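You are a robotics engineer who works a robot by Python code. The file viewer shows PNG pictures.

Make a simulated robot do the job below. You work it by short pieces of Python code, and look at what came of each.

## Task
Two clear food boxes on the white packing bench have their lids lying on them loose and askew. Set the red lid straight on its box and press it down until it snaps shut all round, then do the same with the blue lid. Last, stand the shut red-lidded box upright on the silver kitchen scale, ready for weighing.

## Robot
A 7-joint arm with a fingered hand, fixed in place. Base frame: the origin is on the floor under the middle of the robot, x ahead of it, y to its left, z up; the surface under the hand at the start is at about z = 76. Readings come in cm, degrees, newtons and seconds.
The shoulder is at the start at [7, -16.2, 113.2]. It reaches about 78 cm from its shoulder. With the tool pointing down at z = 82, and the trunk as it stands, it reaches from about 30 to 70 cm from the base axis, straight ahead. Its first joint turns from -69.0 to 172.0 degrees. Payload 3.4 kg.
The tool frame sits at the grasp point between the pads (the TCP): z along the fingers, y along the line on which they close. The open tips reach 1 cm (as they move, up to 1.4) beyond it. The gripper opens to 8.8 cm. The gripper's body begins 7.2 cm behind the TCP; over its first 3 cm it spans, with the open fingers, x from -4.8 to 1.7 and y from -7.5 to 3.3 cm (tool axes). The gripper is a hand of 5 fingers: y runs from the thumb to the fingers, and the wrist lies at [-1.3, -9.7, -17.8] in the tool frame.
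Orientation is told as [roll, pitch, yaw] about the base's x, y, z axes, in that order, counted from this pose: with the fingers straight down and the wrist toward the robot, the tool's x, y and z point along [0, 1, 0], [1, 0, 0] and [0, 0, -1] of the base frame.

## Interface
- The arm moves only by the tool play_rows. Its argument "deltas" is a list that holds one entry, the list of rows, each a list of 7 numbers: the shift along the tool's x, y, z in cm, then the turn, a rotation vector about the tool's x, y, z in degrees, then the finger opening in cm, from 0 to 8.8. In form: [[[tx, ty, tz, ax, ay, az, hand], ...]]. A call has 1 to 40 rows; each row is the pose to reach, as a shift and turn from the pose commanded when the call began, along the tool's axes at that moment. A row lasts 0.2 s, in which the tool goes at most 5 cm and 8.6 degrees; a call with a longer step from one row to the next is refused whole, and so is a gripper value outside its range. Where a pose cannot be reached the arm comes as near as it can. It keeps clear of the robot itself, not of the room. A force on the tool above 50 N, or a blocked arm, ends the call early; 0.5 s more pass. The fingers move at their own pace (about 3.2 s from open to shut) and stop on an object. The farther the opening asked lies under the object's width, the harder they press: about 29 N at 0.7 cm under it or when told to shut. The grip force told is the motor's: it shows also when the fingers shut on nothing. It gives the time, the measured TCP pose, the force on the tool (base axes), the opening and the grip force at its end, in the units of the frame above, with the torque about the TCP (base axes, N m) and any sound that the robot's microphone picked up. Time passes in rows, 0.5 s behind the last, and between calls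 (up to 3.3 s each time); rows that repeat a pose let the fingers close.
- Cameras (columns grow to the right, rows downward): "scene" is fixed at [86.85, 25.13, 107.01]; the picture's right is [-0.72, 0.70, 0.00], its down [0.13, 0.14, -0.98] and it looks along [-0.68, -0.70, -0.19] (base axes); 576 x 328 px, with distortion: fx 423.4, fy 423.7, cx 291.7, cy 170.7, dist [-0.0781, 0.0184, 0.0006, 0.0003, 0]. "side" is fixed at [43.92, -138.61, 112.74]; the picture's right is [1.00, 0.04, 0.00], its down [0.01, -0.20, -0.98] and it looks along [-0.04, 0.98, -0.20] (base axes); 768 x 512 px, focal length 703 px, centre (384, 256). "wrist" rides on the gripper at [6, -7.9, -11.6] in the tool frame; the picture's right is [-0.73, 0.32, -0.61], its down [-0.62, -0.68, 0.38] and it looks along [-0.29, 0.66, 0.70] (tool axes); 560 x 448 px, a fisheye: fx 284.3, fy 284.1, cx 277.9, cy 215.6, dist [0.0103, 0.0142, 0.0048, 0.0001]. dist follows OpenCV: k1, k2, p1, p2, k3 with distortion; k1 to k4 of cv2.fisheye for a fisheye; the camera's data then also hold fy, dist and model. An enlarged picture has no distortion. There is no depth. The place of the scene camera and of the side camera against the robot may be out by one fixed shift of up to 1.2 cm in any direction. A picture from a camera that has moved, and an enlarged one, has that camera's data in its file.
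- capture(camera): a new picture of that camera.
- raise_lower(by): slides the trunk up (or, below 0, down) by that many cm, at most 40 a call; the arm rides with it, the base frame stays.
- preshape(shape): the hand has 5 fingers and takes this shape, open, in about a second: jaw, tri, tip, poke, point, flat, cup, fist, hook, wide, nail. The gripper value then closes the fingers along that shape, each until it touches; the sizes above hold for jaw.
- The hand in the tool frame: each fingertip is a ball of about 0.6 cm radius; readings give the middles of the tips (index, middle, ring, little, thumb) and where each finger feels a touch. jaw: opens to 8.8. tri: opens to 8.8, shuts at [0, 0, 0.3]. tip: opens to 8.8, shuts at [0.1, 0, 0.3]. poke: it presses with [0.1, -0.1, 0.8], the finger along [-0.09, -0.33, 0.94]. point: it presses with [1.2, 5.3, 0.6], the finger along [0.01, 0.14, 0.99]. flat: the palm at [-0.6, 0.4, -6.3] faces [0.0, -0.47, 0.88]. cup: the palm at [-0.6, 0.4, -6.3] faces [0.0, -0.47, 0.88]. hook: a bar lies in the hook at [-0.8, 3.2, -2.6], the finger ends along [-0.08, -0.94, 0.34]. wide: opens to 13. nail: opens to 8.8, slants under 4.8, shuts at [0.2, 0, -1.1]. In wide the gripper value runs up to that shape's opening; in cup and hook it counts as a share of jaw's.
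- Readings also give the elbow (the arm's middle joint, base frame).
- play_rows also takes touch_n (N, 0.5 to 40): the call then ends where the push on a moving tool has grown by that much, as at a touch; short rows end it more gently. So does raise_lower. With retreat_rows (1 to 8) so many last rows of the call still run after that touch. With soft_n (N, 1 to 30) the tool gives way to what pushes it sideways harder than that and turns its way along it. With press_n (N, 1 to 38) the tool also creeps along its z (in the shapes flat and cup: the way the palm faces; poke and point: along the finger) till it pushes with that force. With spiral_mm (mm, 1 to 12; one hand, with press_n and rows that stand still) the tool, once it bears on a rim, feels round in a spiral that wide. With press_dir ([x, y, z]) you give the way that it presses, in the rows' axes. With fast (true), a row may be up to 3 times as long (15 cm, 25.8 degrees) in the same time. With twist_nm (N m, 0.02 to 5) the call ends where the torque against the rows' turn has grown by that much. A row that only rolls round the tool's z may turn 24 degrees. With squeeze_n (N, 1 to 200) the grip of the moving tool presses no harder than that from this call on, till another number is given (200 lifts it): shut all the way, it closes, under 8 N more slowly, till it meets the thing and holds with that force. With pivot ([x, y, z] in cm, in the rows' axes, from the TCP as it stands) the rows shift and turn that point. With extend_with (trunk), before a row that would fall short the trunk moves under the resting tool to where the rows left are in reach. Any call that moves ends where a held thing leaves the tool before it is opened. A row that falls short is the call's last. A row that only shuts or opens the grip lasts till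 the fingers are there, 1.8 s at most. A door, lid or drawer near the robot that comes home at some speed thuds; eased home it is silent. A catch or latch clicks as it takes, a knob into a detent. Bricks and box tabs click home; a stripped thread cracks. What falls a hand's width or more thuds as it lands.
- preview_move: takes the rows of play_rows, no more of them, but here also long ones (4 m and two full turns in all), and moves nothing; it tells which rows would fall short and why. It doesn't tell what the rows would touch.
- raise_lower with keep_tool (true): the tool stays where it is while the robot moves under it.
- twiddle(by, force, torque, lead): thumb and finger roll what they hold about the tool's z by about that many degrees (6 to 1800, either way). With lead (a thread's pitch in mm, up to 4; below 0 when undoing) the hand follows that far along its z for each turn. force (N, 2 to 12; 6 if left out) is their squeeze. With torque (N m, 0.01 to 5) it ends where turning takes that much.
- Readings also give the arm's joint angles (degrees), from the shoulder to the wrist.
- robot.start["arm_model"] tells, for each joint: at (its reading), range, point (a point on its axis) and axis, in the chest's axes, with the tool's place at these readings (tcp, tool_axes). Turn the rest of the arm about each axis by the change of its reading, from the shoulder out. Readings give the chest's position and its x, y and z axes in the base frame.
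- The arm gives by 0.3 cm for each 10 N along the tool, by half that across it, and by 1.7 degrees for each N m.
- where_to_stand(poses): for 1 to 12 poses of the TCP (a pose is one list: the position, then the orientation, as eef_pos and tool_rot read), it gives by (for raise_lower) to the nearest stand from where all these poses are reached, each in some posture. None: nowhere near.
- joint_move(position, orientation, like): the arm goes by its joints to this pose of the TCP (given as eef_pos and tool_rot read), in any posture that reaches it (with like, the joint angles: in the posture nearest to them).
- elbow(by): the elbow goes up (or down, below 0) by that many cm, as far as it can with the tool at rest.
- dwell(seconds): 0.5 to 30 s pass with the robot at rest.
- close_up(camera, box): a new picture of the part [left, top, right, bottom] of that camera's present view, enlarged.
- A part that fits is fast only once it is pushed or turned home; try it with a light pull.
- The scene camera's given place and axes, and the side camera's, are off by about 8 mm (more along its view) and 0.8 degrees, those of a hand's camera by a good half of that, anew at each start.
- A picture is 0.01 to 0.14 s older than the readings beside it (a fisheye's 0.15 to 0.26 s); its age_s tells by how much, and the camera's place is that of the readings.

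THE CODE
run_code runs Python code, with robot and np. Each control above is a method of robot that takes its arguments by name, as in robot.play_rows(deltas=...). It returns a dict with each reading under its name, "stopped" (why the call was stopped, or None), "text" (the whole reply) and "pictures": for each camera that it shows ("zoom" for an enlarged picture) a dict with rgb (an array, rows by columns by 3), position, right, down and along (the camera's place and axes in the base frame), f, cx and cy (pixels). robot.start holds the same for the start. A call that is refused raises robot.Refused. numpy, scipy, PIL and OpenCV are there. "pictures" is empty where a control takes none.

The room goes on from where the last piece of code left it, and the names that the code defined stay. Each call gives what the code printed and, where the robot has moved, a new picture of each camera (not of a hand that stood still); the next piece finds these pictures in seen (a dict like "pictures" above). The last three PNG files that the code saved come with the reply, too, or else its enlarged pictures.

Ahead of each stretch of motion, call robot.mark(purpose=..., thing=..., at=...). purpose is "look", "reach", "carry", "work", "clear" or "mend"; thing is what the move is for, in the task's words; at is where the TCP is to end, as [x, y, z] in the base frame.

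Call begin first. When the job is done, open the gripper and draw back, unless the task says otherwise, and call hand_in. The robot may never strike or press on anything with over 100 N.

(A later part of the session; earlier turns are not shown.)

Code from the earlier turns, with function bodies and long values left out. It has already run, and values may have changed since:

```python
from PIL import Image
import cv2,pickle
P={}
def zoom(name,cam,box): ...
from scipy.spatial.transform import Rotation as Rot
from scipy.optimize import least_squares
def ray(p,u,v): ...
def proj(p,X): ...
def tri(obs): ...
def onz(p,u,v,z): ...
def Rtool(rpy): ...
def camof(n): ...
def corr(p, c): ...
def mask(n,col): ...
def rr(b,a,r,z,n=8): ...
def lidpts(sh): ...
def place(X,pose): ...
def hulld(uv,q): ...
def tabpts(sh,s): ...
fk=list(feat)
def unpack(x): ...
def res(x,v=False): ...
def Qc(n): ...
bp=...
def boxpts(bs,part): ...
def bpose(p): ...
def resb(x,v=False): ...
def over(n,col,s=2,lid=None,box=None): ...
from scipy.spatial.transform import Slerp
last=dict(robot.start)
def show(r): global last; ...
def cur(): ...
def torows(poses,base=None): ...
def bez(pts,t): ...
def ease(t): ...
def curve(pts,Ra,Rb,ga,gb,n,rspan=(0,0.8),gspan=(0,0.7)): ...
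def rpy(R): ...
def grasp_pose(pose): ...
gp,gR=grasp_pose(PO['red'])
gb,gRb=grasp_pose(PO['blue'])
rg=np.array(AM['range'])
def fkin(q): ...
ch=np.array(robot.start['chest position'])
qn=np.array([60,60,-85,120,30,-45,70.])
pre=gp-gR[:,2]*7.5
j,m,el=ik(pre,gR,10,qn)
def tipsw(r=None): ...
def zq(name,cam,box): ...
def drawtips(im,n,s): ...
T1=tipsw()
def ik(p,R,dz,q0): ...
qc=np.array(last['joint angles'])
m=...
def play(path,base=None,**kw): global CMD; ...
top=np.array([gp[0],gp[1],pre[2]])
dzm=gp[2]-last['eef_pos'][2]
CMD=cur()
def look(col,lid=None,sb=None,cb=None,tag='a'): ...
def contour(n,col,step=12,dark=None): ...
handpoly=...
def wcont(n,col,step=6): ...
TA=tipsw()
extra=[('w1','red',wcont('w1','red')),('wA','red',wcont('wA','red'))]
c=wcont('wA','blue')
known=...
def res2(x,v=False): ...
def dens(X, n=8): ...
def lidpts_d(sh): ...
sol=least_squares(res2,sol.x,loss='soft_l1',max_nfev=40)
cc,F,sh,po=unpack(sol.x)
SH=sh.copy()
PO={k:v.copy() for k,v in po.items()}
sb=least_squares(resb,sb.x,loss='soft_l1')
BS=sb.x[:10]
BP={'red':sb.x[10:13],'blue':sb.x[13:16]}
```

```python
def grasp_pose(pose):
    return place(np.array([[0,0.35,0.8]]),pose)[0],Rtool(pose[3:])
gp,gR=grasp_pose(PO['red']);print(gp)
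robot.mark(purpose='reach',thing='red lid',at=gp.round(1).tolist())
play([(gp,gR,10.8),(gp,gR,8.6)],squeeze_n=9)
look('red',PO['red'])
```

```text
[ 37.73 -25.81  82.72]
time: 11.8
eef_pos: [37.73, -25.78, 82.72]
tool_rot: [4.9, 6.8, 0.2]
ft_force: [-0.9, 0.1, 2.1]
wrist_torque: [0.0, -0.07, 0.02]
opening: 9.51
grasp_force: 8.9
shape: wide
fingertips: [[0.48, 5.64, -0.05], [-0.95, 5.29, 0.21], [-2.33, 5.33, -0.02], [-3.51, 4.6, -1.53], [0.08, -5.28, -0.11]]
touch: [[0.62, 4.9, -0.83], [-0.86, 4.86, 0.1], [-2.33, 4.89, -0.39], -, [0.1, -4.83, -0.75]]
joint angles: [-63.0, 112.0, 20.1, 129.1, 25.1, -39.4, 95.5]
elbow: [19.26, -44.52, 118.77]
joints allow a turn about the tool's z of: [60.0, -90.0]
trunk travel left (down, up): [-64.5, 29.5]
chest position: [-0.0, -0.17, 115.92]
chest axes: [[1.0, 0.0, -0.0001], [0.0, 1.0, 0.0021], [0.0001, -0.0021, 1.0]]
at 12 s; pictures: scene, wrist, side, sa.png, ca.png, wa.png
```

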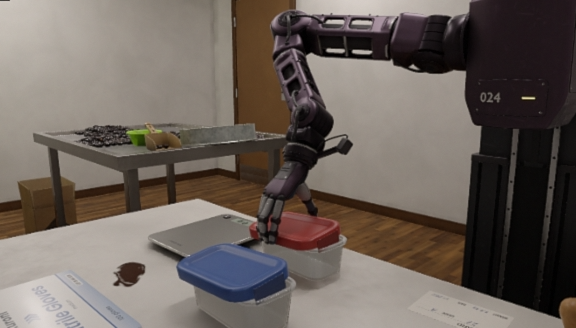

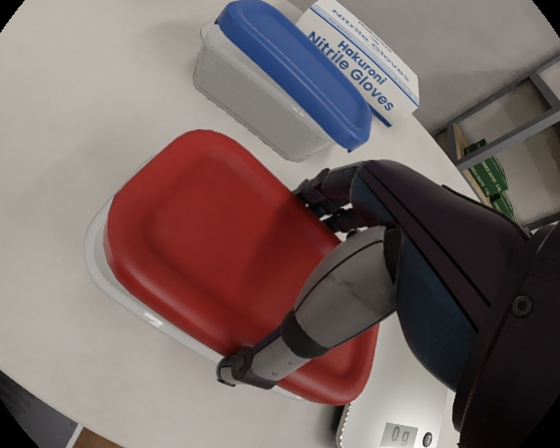

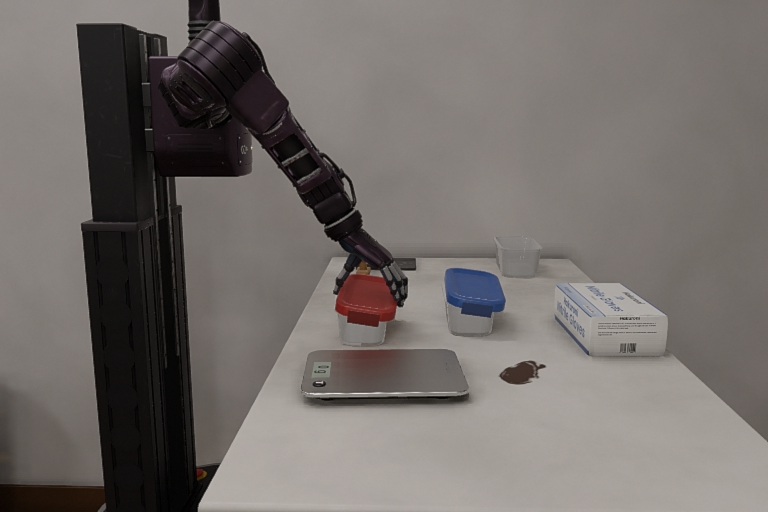

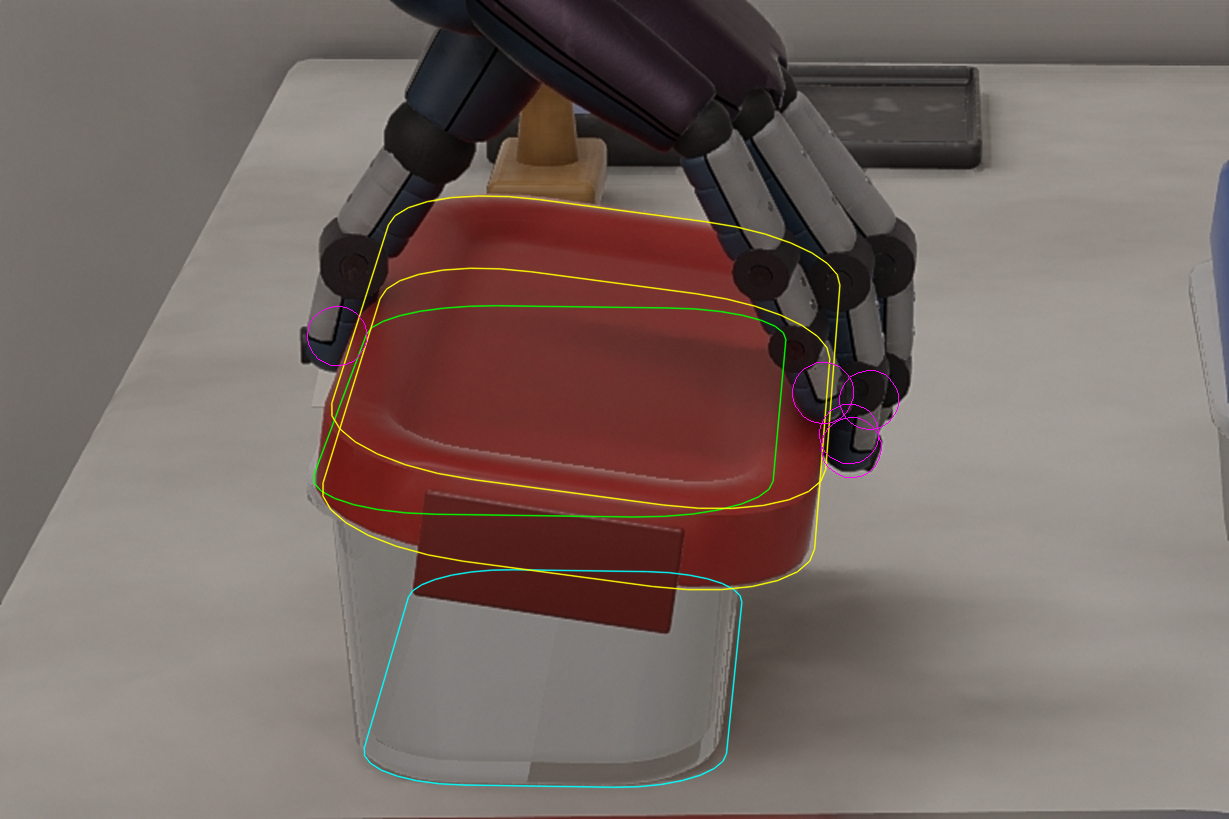

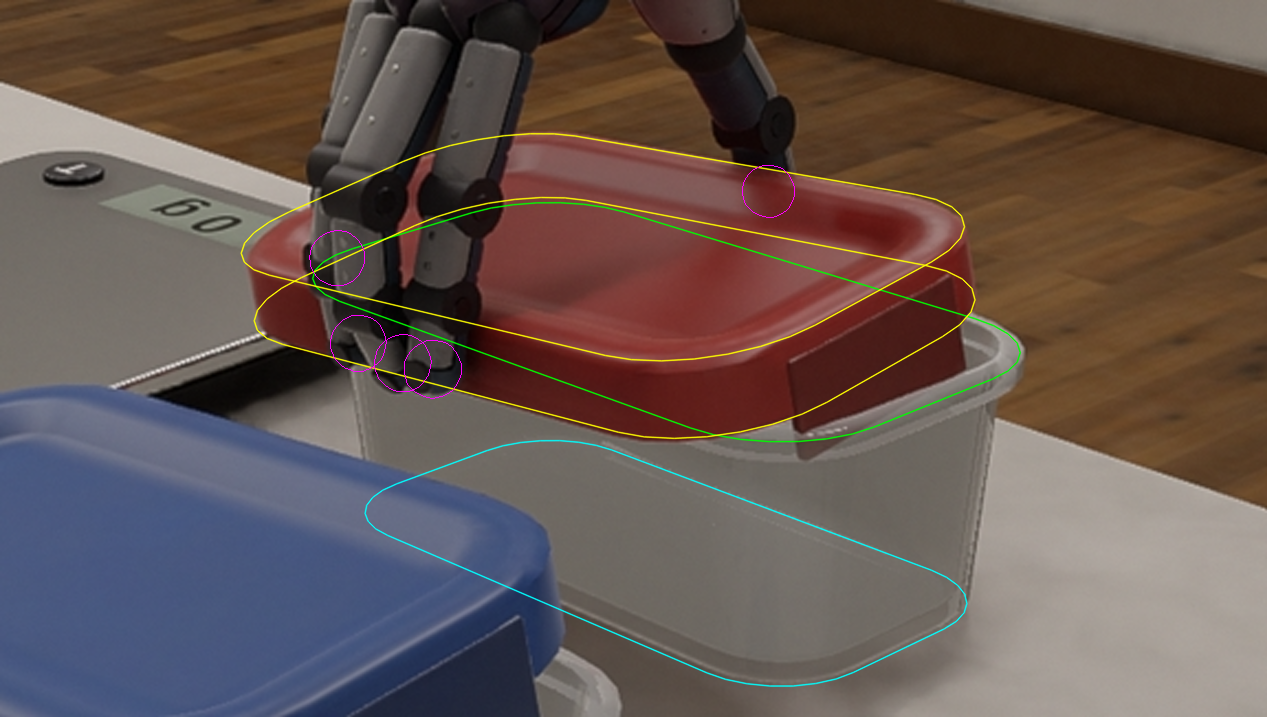

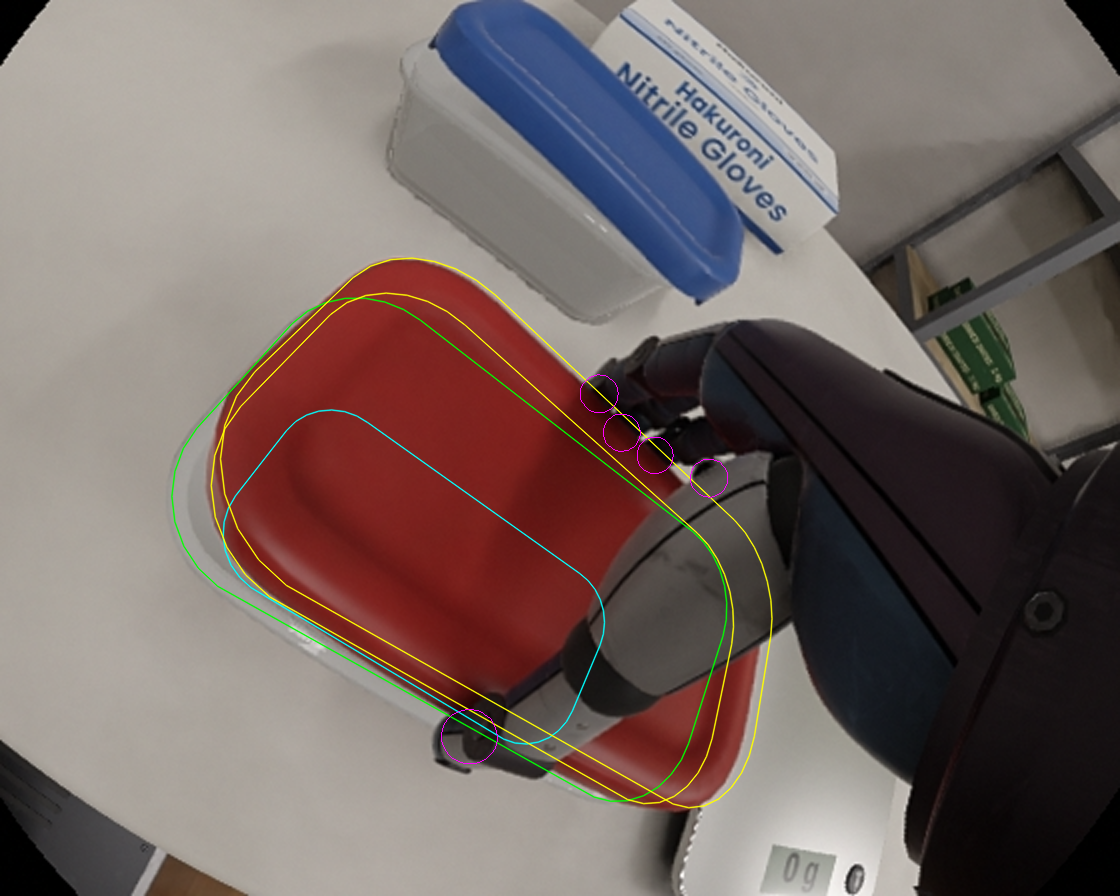

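```python
def Rm(pose): return Rot.from_euler('xyz',pose[3:6],degrees=True).as_matrix()
def tool_for(lid_now,lid_to,tool=None):
    p,R=tool if tool is not None else CMD
    D=Rm(lid_to)@Rm(lid_now).T
    return np.array(lid_to[:3])+D@(p-np.array(lid_now[:3])),D@R
ln=np.array([37.55,-26.03,81.88,4.8,7.7,-1.0])
tp,tR=tool_for(ln,np.array([36.87,-25.03,82.75,0,0,0]));print(tp,rpy(tR))
path=curve([CMD[0],CMD[0]+[0,0,1.0],tp],CMD[1],tR,8.6,8.6,6,rspan=(0,1))
pv=robot.preview_move(deltas=[torows(path,CMD)])['text'];print(pv)
if pv.startswith('every'):
    robot.mark(purpose='carry',thing='red lid',at=[36.9,-24.7,82.0])
    play(path)
    look('red',np.array([36.87,-25.03,82.75,0,0,0]))
```

```text
[ 36.93 -24.74  83.58] [ 0.03 -0.53  1.06]
every row is in reach
fingertips at the last pose, as now bent (base frame): [[42.5, -24.1, 83.7], [42.3, -25.5, 83.4], [42.3, -26.9, 83.7], [41.6, -28.2, 85.1], [31.6, -24.7, 83.5]]
time: 14.0
eef_pos: [36.96, -24.85, 83.38]
tool_rot: [-0.1, -0.7, 0.8]
ft_force: [0.7, -0.1, -0.2]
wrist_torque: [0.05, -0.03, 0.02]
opening: 9.25
grasp_force: 9.8
shape: wide
fingertips: [[0.49, 5.66, -0.03], [-0.95, 5.29, 0.21], [-2.33, 5.33, -0.02], [-3.51, 4.6, -1.53], [-0.01, -5.41, -0.14]]
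touch: [[0.55, 4.88, -0.56], [-0.84, 4.92, 0.19], [-2.24, 4.93, -0.42], -, [-0.01, -4.93, -0.64]]
joint angles: [-64.3, 115.4, 16.3, 136.6, 6.6, -51.5, 109.7]
elbow: [20.63, -43.67, 119.6]
joints allow a turn about the tool's z of: [40.0, -140.0]
trunk travel left (down, up): [-64.5, 29.5]
chest position: [0.02, -0.17, 115.94]
chest axes: [[1.0, 0.0, -0.0003], [0.0, 1.0, 0.0021], [0.0003, -0.0021, 1.0]]
at 14 s; pictures: scene, wrist, side, sa.png, ca.png, wa.png
```

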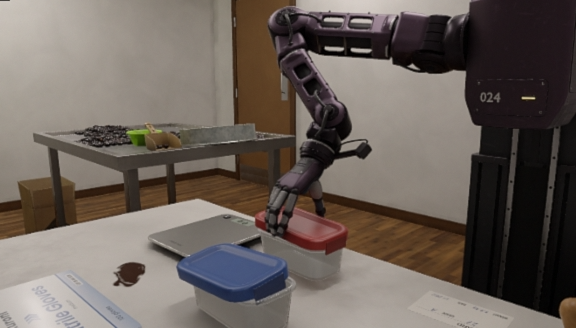

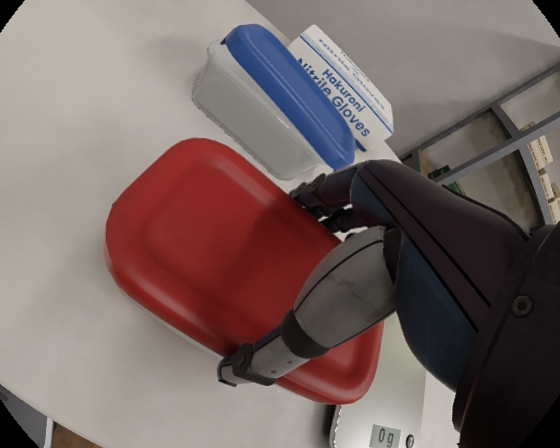

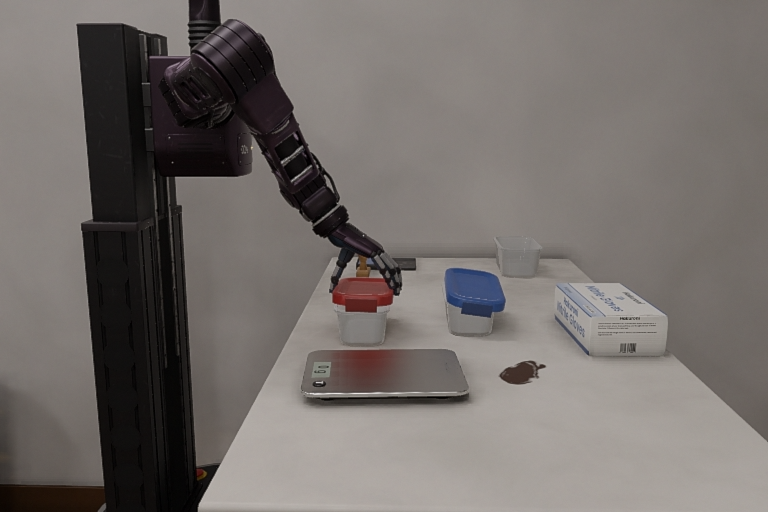

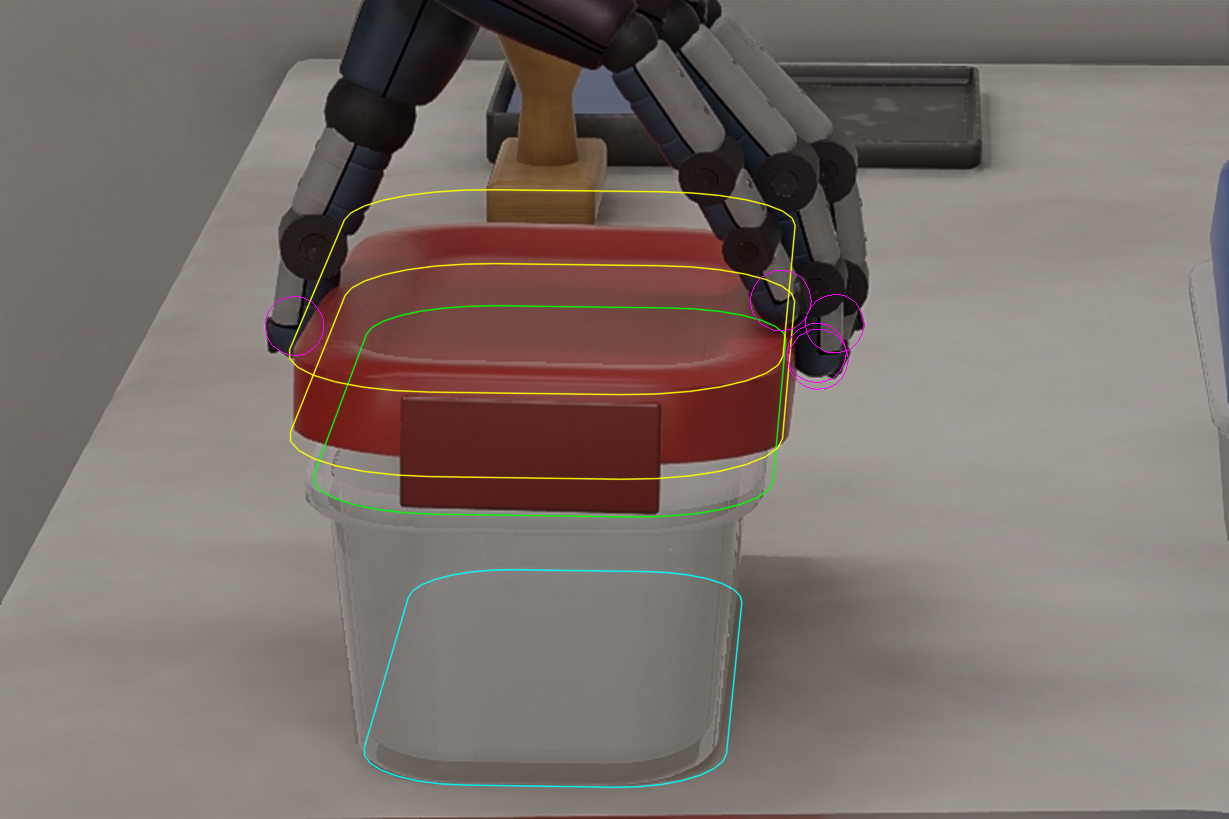

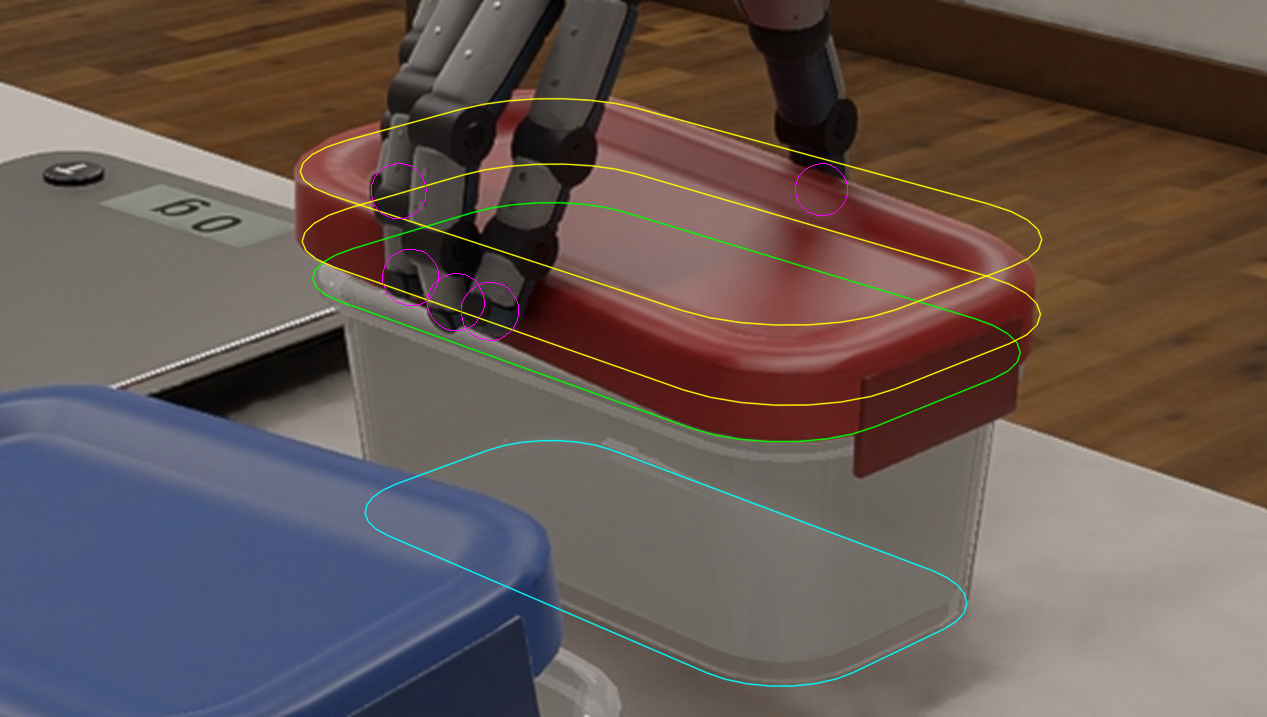

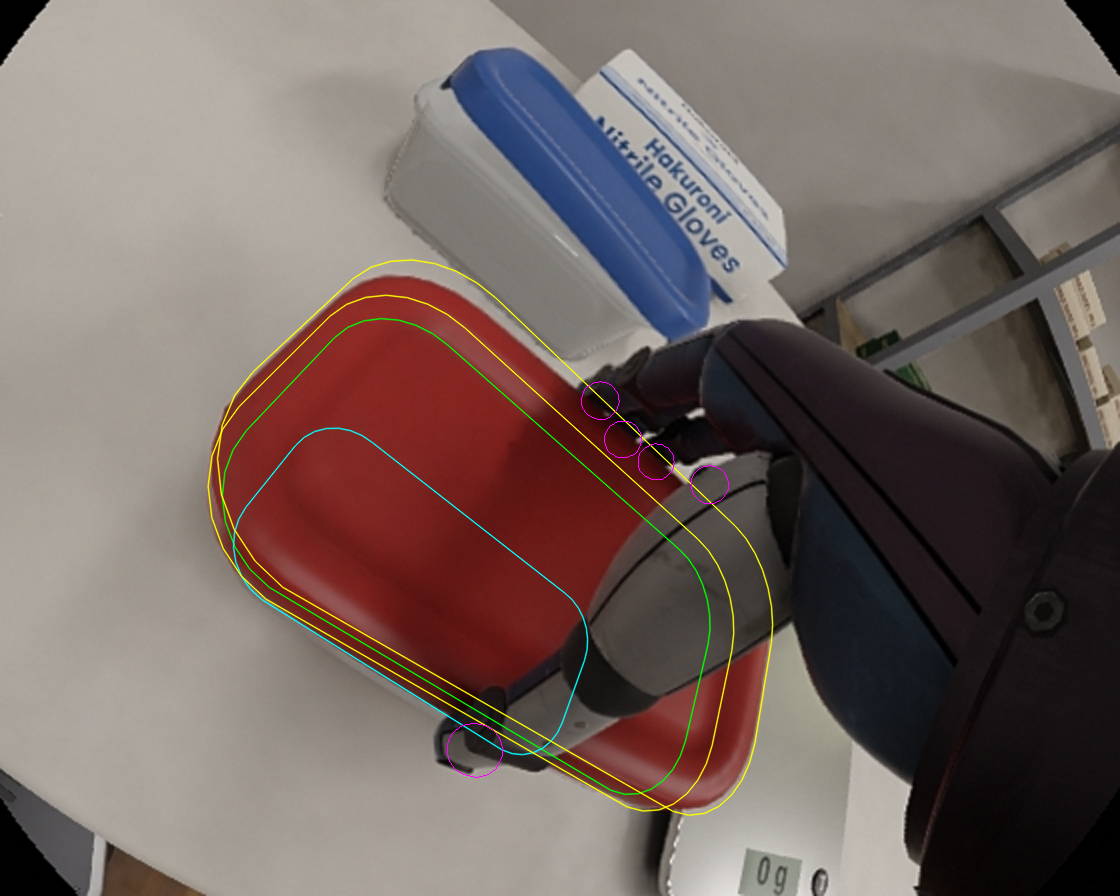

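```python
def cand(n,col,step):
    im=P[n]['rgb'].astype(float);r,g,b=im[...,0],im[...,1],im[...,2]
    if col=='red': m=(r>1.5*g+3)&(r>1.5*b)&(g<1.28*b+4)&(r>45)
    else: m=(b>1.25*r+4)&(b>1.2*g)&(b>40)
    m=cv2.morphologyEx(m.astype(np.uint8),cv2.MORPH_OPEN,np.ones((3,3),np.uint8))
    m=cv2.morphologyEx(m,cv2.MORPH_CLOSE,np.ones((5,5),np.uint8))
    cs,_=cv2.findContours(m,cv2.RETR_EXTERNAL,cv2.CHAIN_APPROX_NONE)
    return np.vstack([c[::step,0,:] for c in cs if cv2.contourArea(c)>400]).astype(float)
def fitlid(col,x0,tabs_,names=('sa','ca','wa')):
    x=np.array(x0,float);Q={n:Qc(n) for n in set(names)|set(tabs_)};cs={n:cand(n,col,5) for n in names}
    for n in names:
        if n[0]=='w': cs[n]=np.array([q for q in cs[n] if cv2.pointPolygonTest(handpoly,tuple(q),True)<0])
    L=lidpts_d(SH)
    for thr in(14,7,4,3):
        use={n:c[np.abs(hulld(proj(Q[n],place(L,x)),c+.5)+.6)<thr] for n,c in cs.items()}
        def f(x):
            r=[(hulld(proj(Q[n],place(L,x)),c+.5)+.6)/(6 if n[0]=='w' else 2.5) for n,c in use.items()]
            r+=[(proj(Q[n],place(tabpts(SH,-1 if n[0]=='s' else 1),x))-t).ravel()/1.5 for n,t in tabs_.items()]
            return np.concatenate(r)
        s=least_squares(f,x,loss='soft_l1');x=s.x
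    print('lid',x,{n:len(c) for n,c in use.items()},'rms',s.fun.std().round(2))
    return x
def fitbox(x0,d):
    def f(x): return np.concatenate([hulld(proj(Qc(n),place(boxpts(BS,part),bpose(x))),np.array(pts,float)/s) for (n,part,s),pts in d.items()])
    s=least_squares(f,x0,loss='soft_l1');print('box',s.x,s.fun);return s.x
ln=fitlid('red',[36.9,-25.1,82.5,-4,0,0],{'sa':np.array([(401,398),(661,404),(659,514),(400,506)])/1.6,'ca':np.array([(1020,320),(860,379),(856,477),(1016,410)])/2.2})
bx=fitbox(BP['red'],{('sa','rim',1.6):[(306,495),(540,535)],('sa','body',1.6):[(331,522),(357,742),(720,745),(520,783)],('ca','rim',2.2):[(316,282)],('ca','body',2.2):[(345,322),(363,455),(994,425),(966,600),(790,689),(560,608),(900,650)]})
for n,s in(('sa',1.6),('ca',2.2)): Image.fromarray(over(n,'red',s,ln,bx)).save(n+'.png')
Image.fromarray(cv2.resize(np.clip((P['sa']['rgb'][230:512,150:530].astype(float)-60)*2.2,0,255).astype(np.uint8),None,fx=3,fy=3,interpolation=cv2.INTER_CUBIC)).save('raw.png')
```

```text
lid [ 36.98 -25.12  82.51  -3.87   0.6   -0.24] {'sa': 106, 'ca': 80, 'wa': 101} rms 0.34
box [ 37.01 -24.95  -1.55] [ 0.56  2.86  0.04  0.17  0.38  0.46  0.9   0.03  0.07  2.5  -0.19  1.46  0.39  0.52]
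at 14 s; pictures: sa.png, ca.png, raw.png
```

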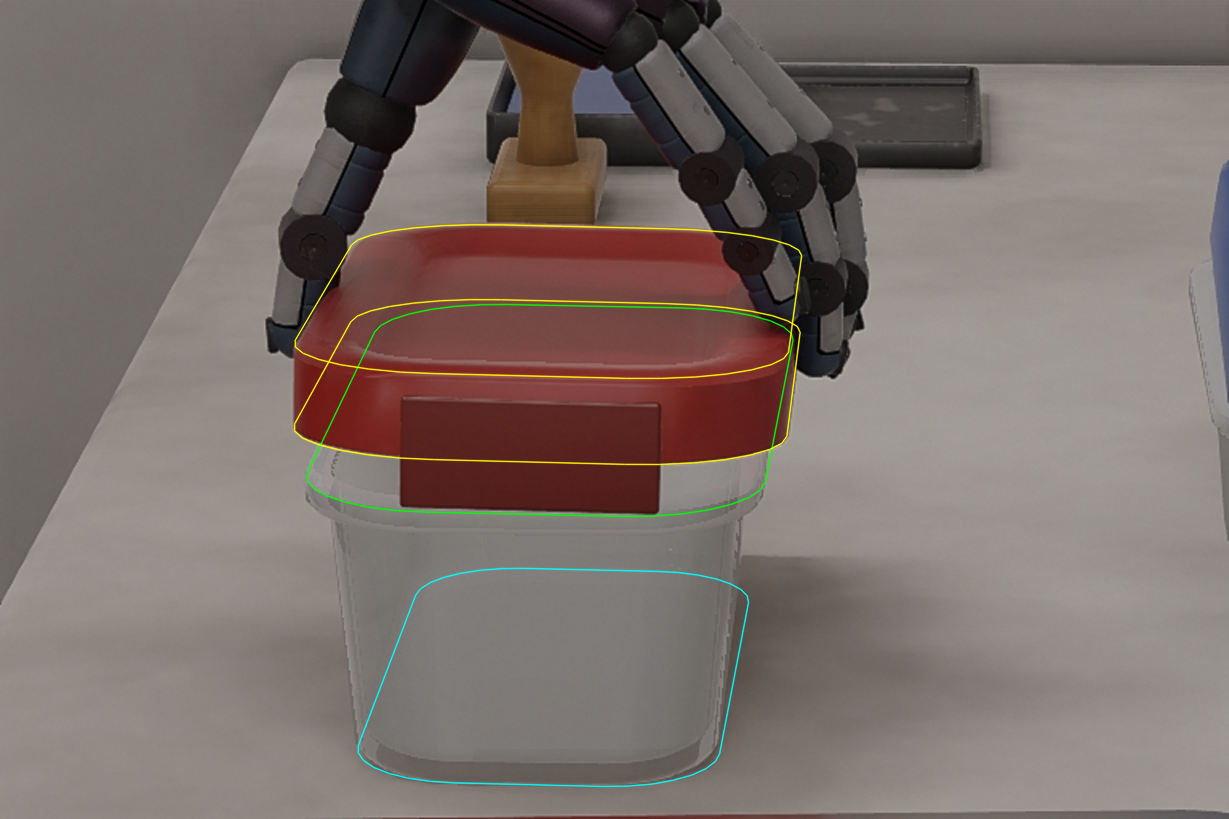

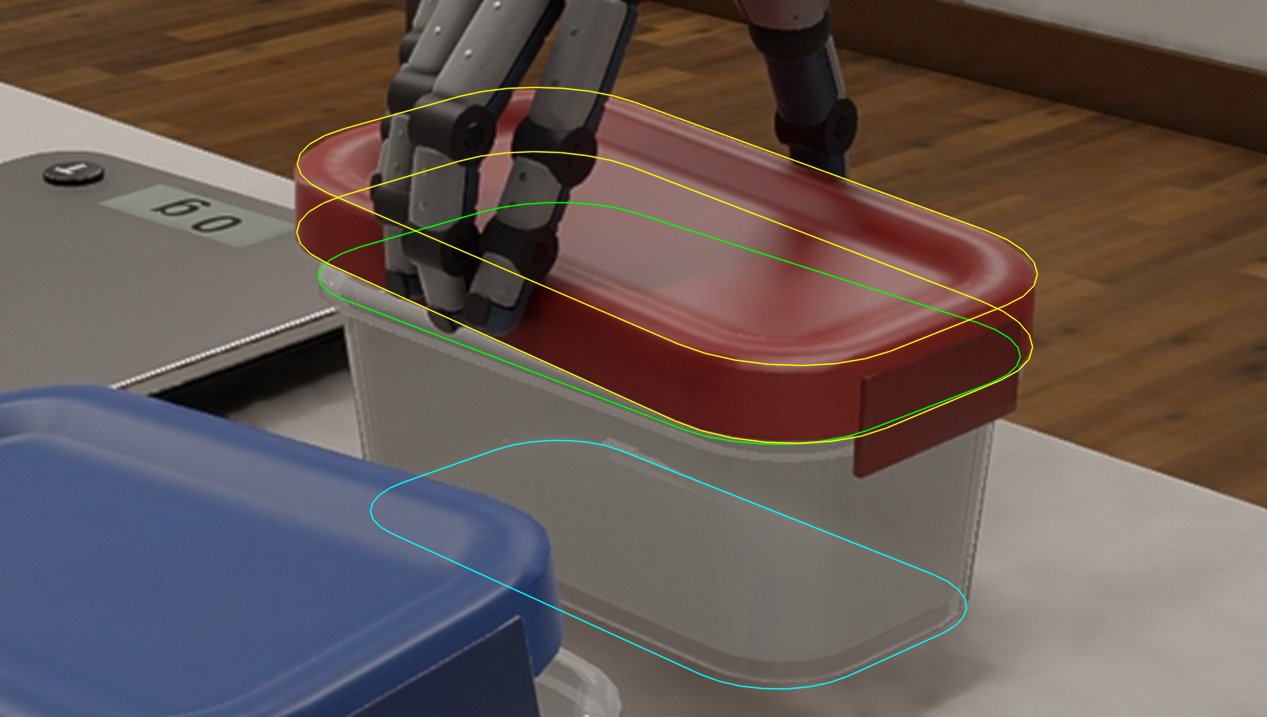

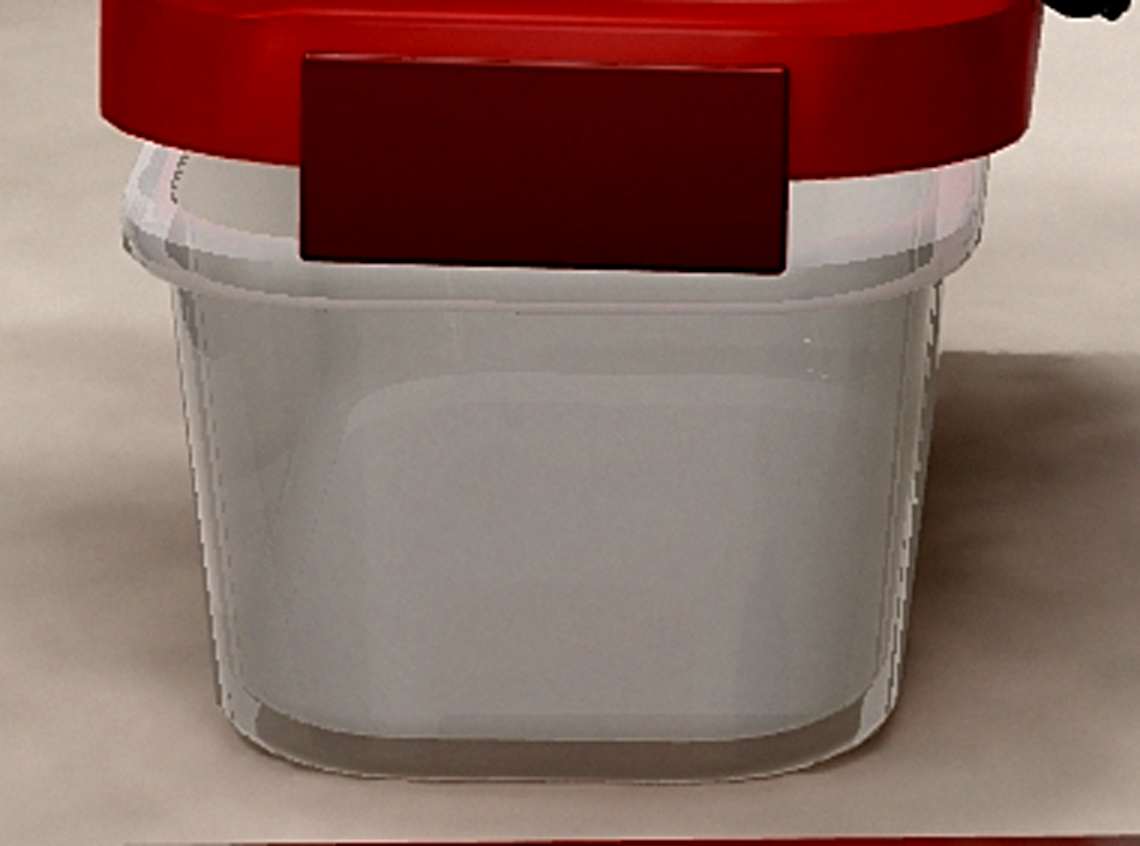

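```python
BP['red']=np.array([36.97,-24.99,-0.9])
b=BP['red']
t1=tool_for(ln,np.array([b[0],b[1],82.25,-1,0,b[2]]))
t2=tool_for(ln,np.array([b[0],b[1],80.75,0,0,b[2]]))
path=curve([CMD[0],t1[0]],CMD[1],t1[1],8.6,8.6,2,rspan=(0,1))
sl=Slerp([0,1],Rot.from_matrix([t1[1],t2[1]]))
path+=[(t1[0]+(t2[0]-t1[0])*u,sl(min(1,2*u)).as_matrix(),8.6) for u in np.linspace(0,1,7)[1:]]
pv=robot.preview_move(deltas=[torows(path,CMD)])['text'];print(pv)
if pv.startswith('every'):
    robot.mark(purpose='carry',thing='red lid',at=t2[0].round(1).tolist())
    play(path,touch_n=5)
    look('red',np.array([b[0],b[1],80.95,0,0,b[2]]))
```

```text
every row is in reach
fingertips at the last pose, as now bent (base frame): [[42.5, -24.1, 81.9], [42.2, -25.5, 81.6], [42.2, -26.9, 81.8], [41.5, -28.3, 83.1], [31.5, -24.7, 81.7]]
time: 16.4
eef_pos: [36.97, -24.8, 82.1]
tool_rot: [3.5, -1.6, 0.5]
ft_force: [-0.2, -0.9, 0.5]
wrist_torque: [-0.03, 0.0, -0.02]
opening: 9.38
grasp_force: 9.1
shape: wide
fingertips: [[0.42, 5.48, -0.08], [-0.95, 5.29, 0.21], [-2.33, 5.33, -0.02], [-3.51, 4.6, -1.53], [0.13, -5.34, -0.04]]
touch: [[0.49, 4.98, -0.72], [-0.87, 4.83, 0.27], [-2.29, 4.89, -0.4], -, [0.07, -4.84, -0.85]]
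joint angles: [-65.8, 117.4, 12.5, 134.2, -2.3, -48.2, 119.9]
elbow: [21.5, -43.05, 119.28]
joints allow a turn about the tool's z of: [20.0, -120.0]
trunk travel left (down, up): [-64.5, 29.5]
chest position: [0.01, -0.17, 115.91]
chest axes: [[1.0, 0.0, -0.0002], [0.0, 1.0, 0.0021], [0.0002, -0.0021, 1.0]]
stopped in row 8: the force on the tool changed by as much as was asked; the commanded pose now lies on the row's line, as far along as the tool got
at 16 s; pictures: scene, wrist, side, sa.png, ca.png, wa.png
```

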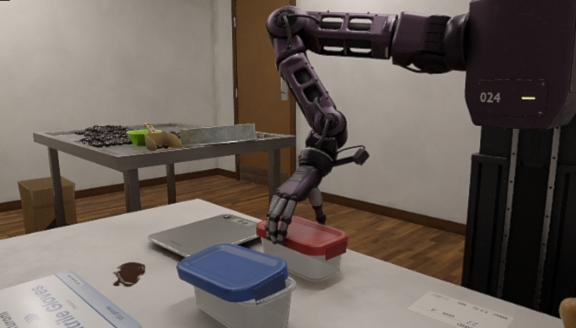

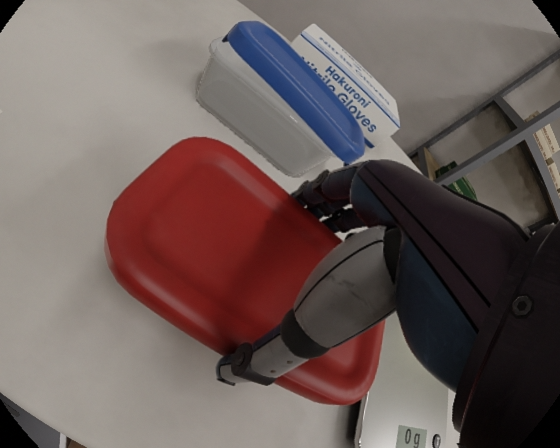

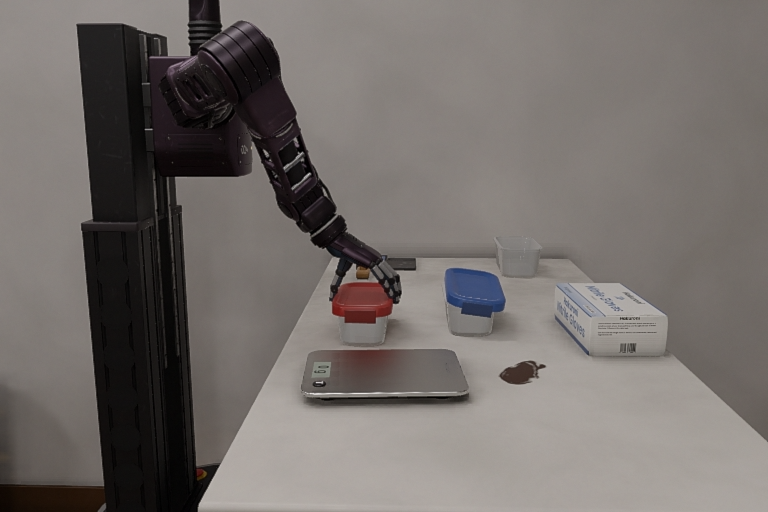

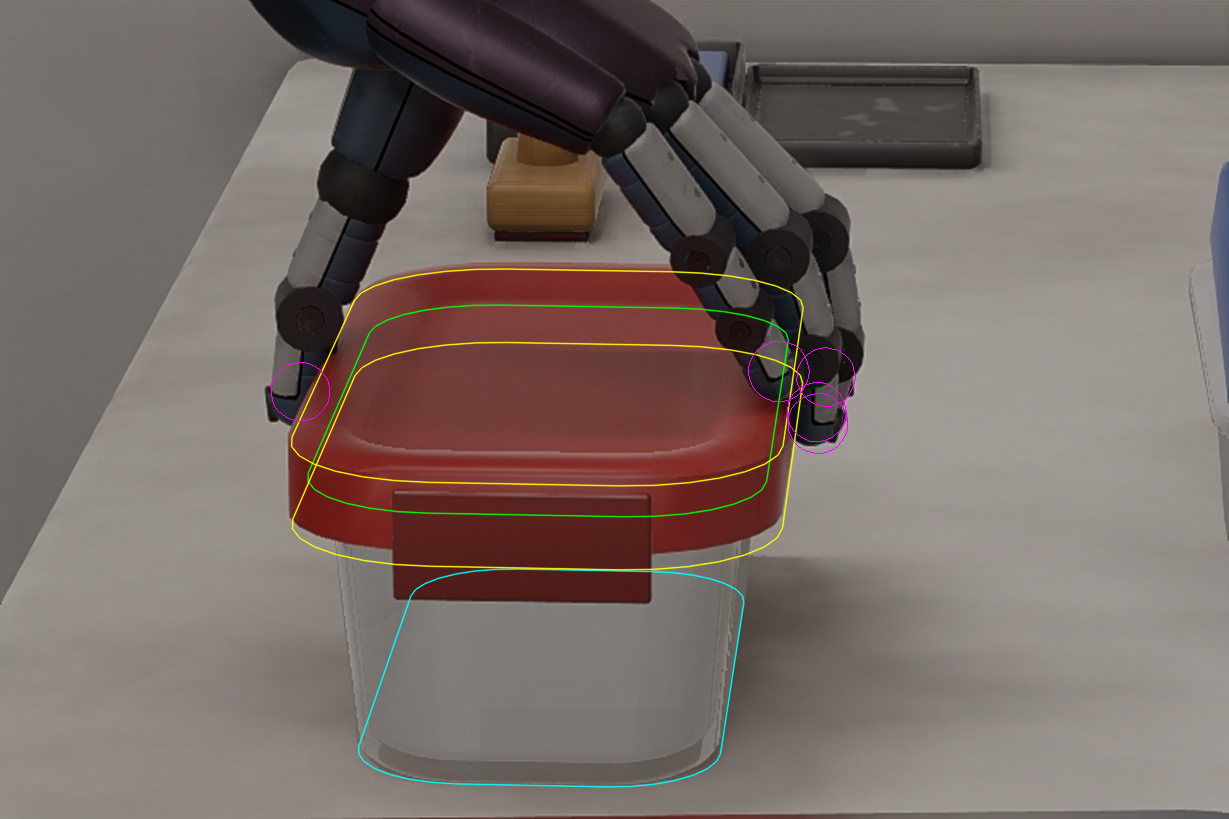

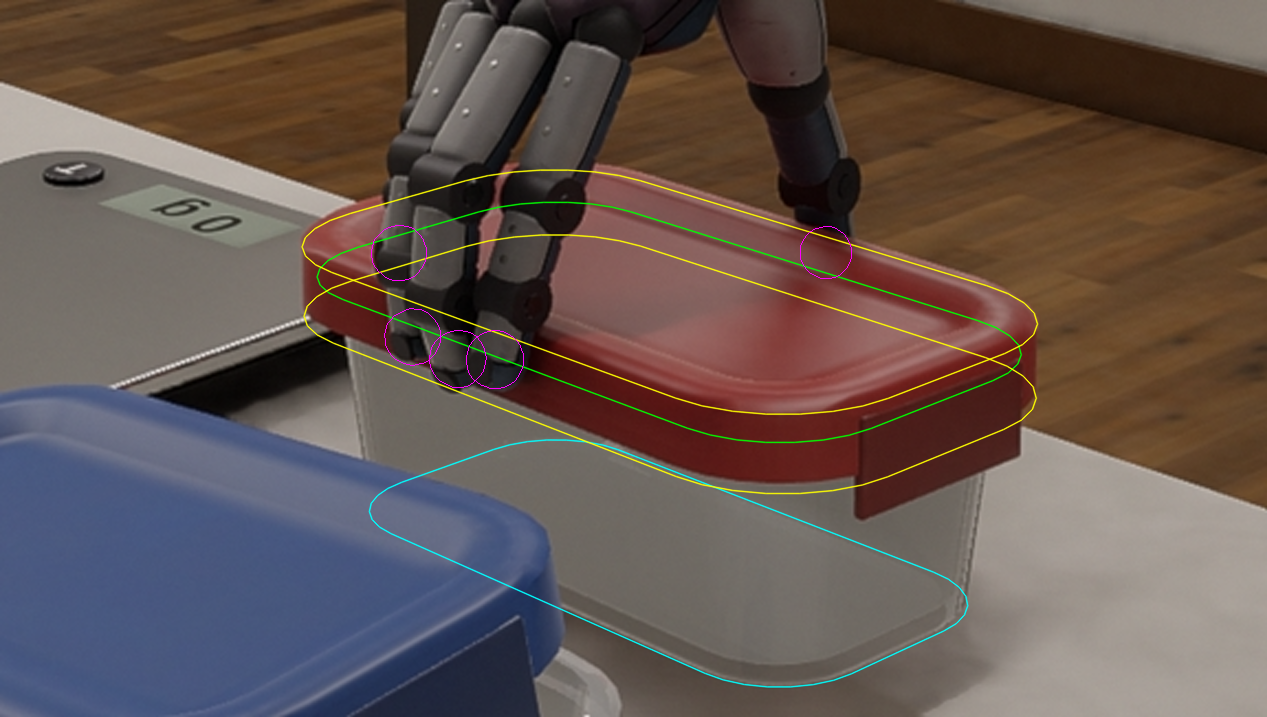

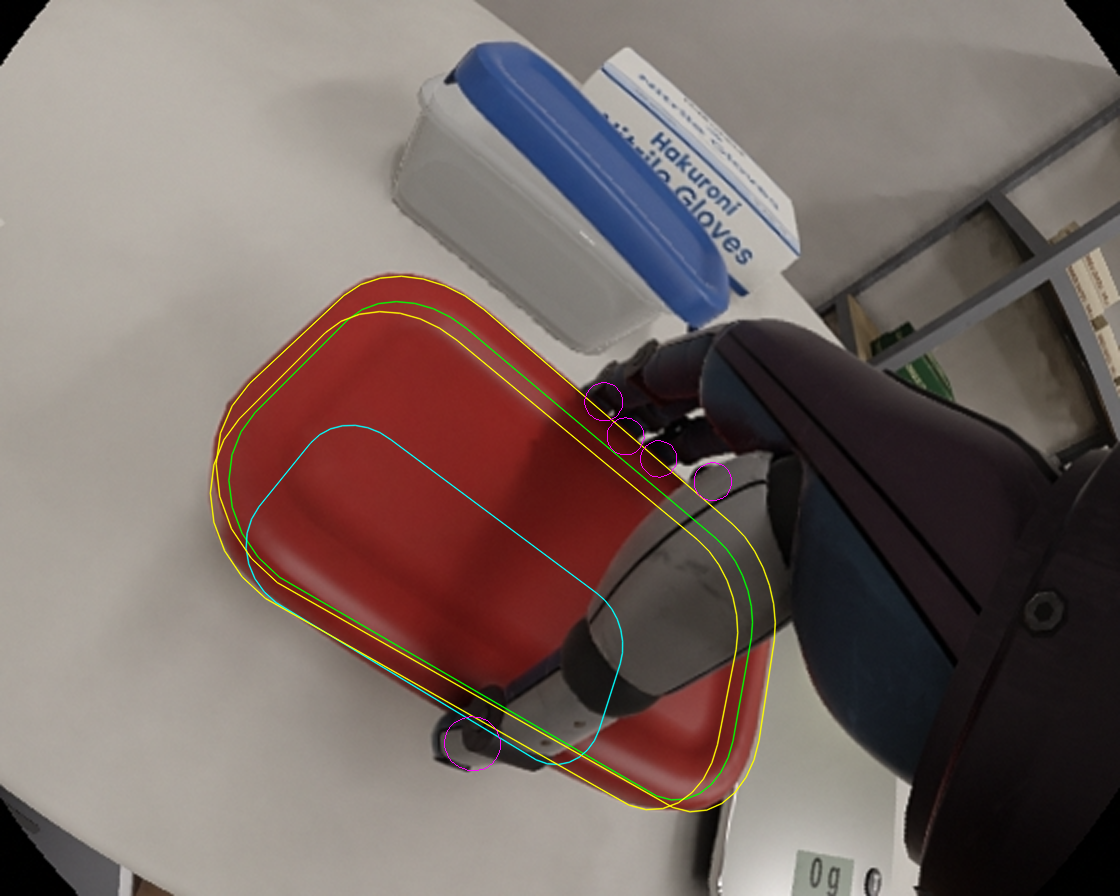

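```python
I=Rtool([0,0,0])
robot.mark(purpose='work',thing='red lid',at=[37.0,-24.8,83.5])
p,R=CMD
up=np.array([36.97,-24.8,84.8])
path=[(p,R,10.7)]+curve([p,up],R,I,10.7,10.7,3,rspan=(0,1))+[(up,I,4.6)]
play(path,squeeze_n=200)
look('red',np.array([b[0],b[1],81.15,0,0,b[2]]))
```

```text
time: 20.1
eef_pos: [36.88, -24.79, 84.64]
tool_rot: [-0.1, 0.3, 0.1]
ft_force: [0.8, 0.6, 0.9]
wrist_torque: [0.01, -0.02, -0.02]
opening: 4.61
grasp_force: 0.0
shape: wide
fingertips: [[0.5, 2.89, 0.3], [-0.93, 2.87, 0.28], [-2.31, 3.07, 0.05], [-3.64, 3.01, -1.01], [-0.01, -2.95, 0.25]]
joint angles: [-57.2, 121.3, 8.9, 138.1, 7.2, -50.5, 116.3]
elbow: [22.33, -42.57, 122.38]
joints allow a turn about the tool's z of: [60.0, -160.0]
trunk travel left (down, up): [-64.5, 29.5]
chest position: [0.03, -0.17, 115.91]
chest axes: [[1.0, 0.0, -0.0003], [0.0, 1.0, 0.0021], [0.0003, -0.0021, 1.0]]
at 20 s; pictures: scene, wrist, side, sa.png, ca.png, wa.png
```

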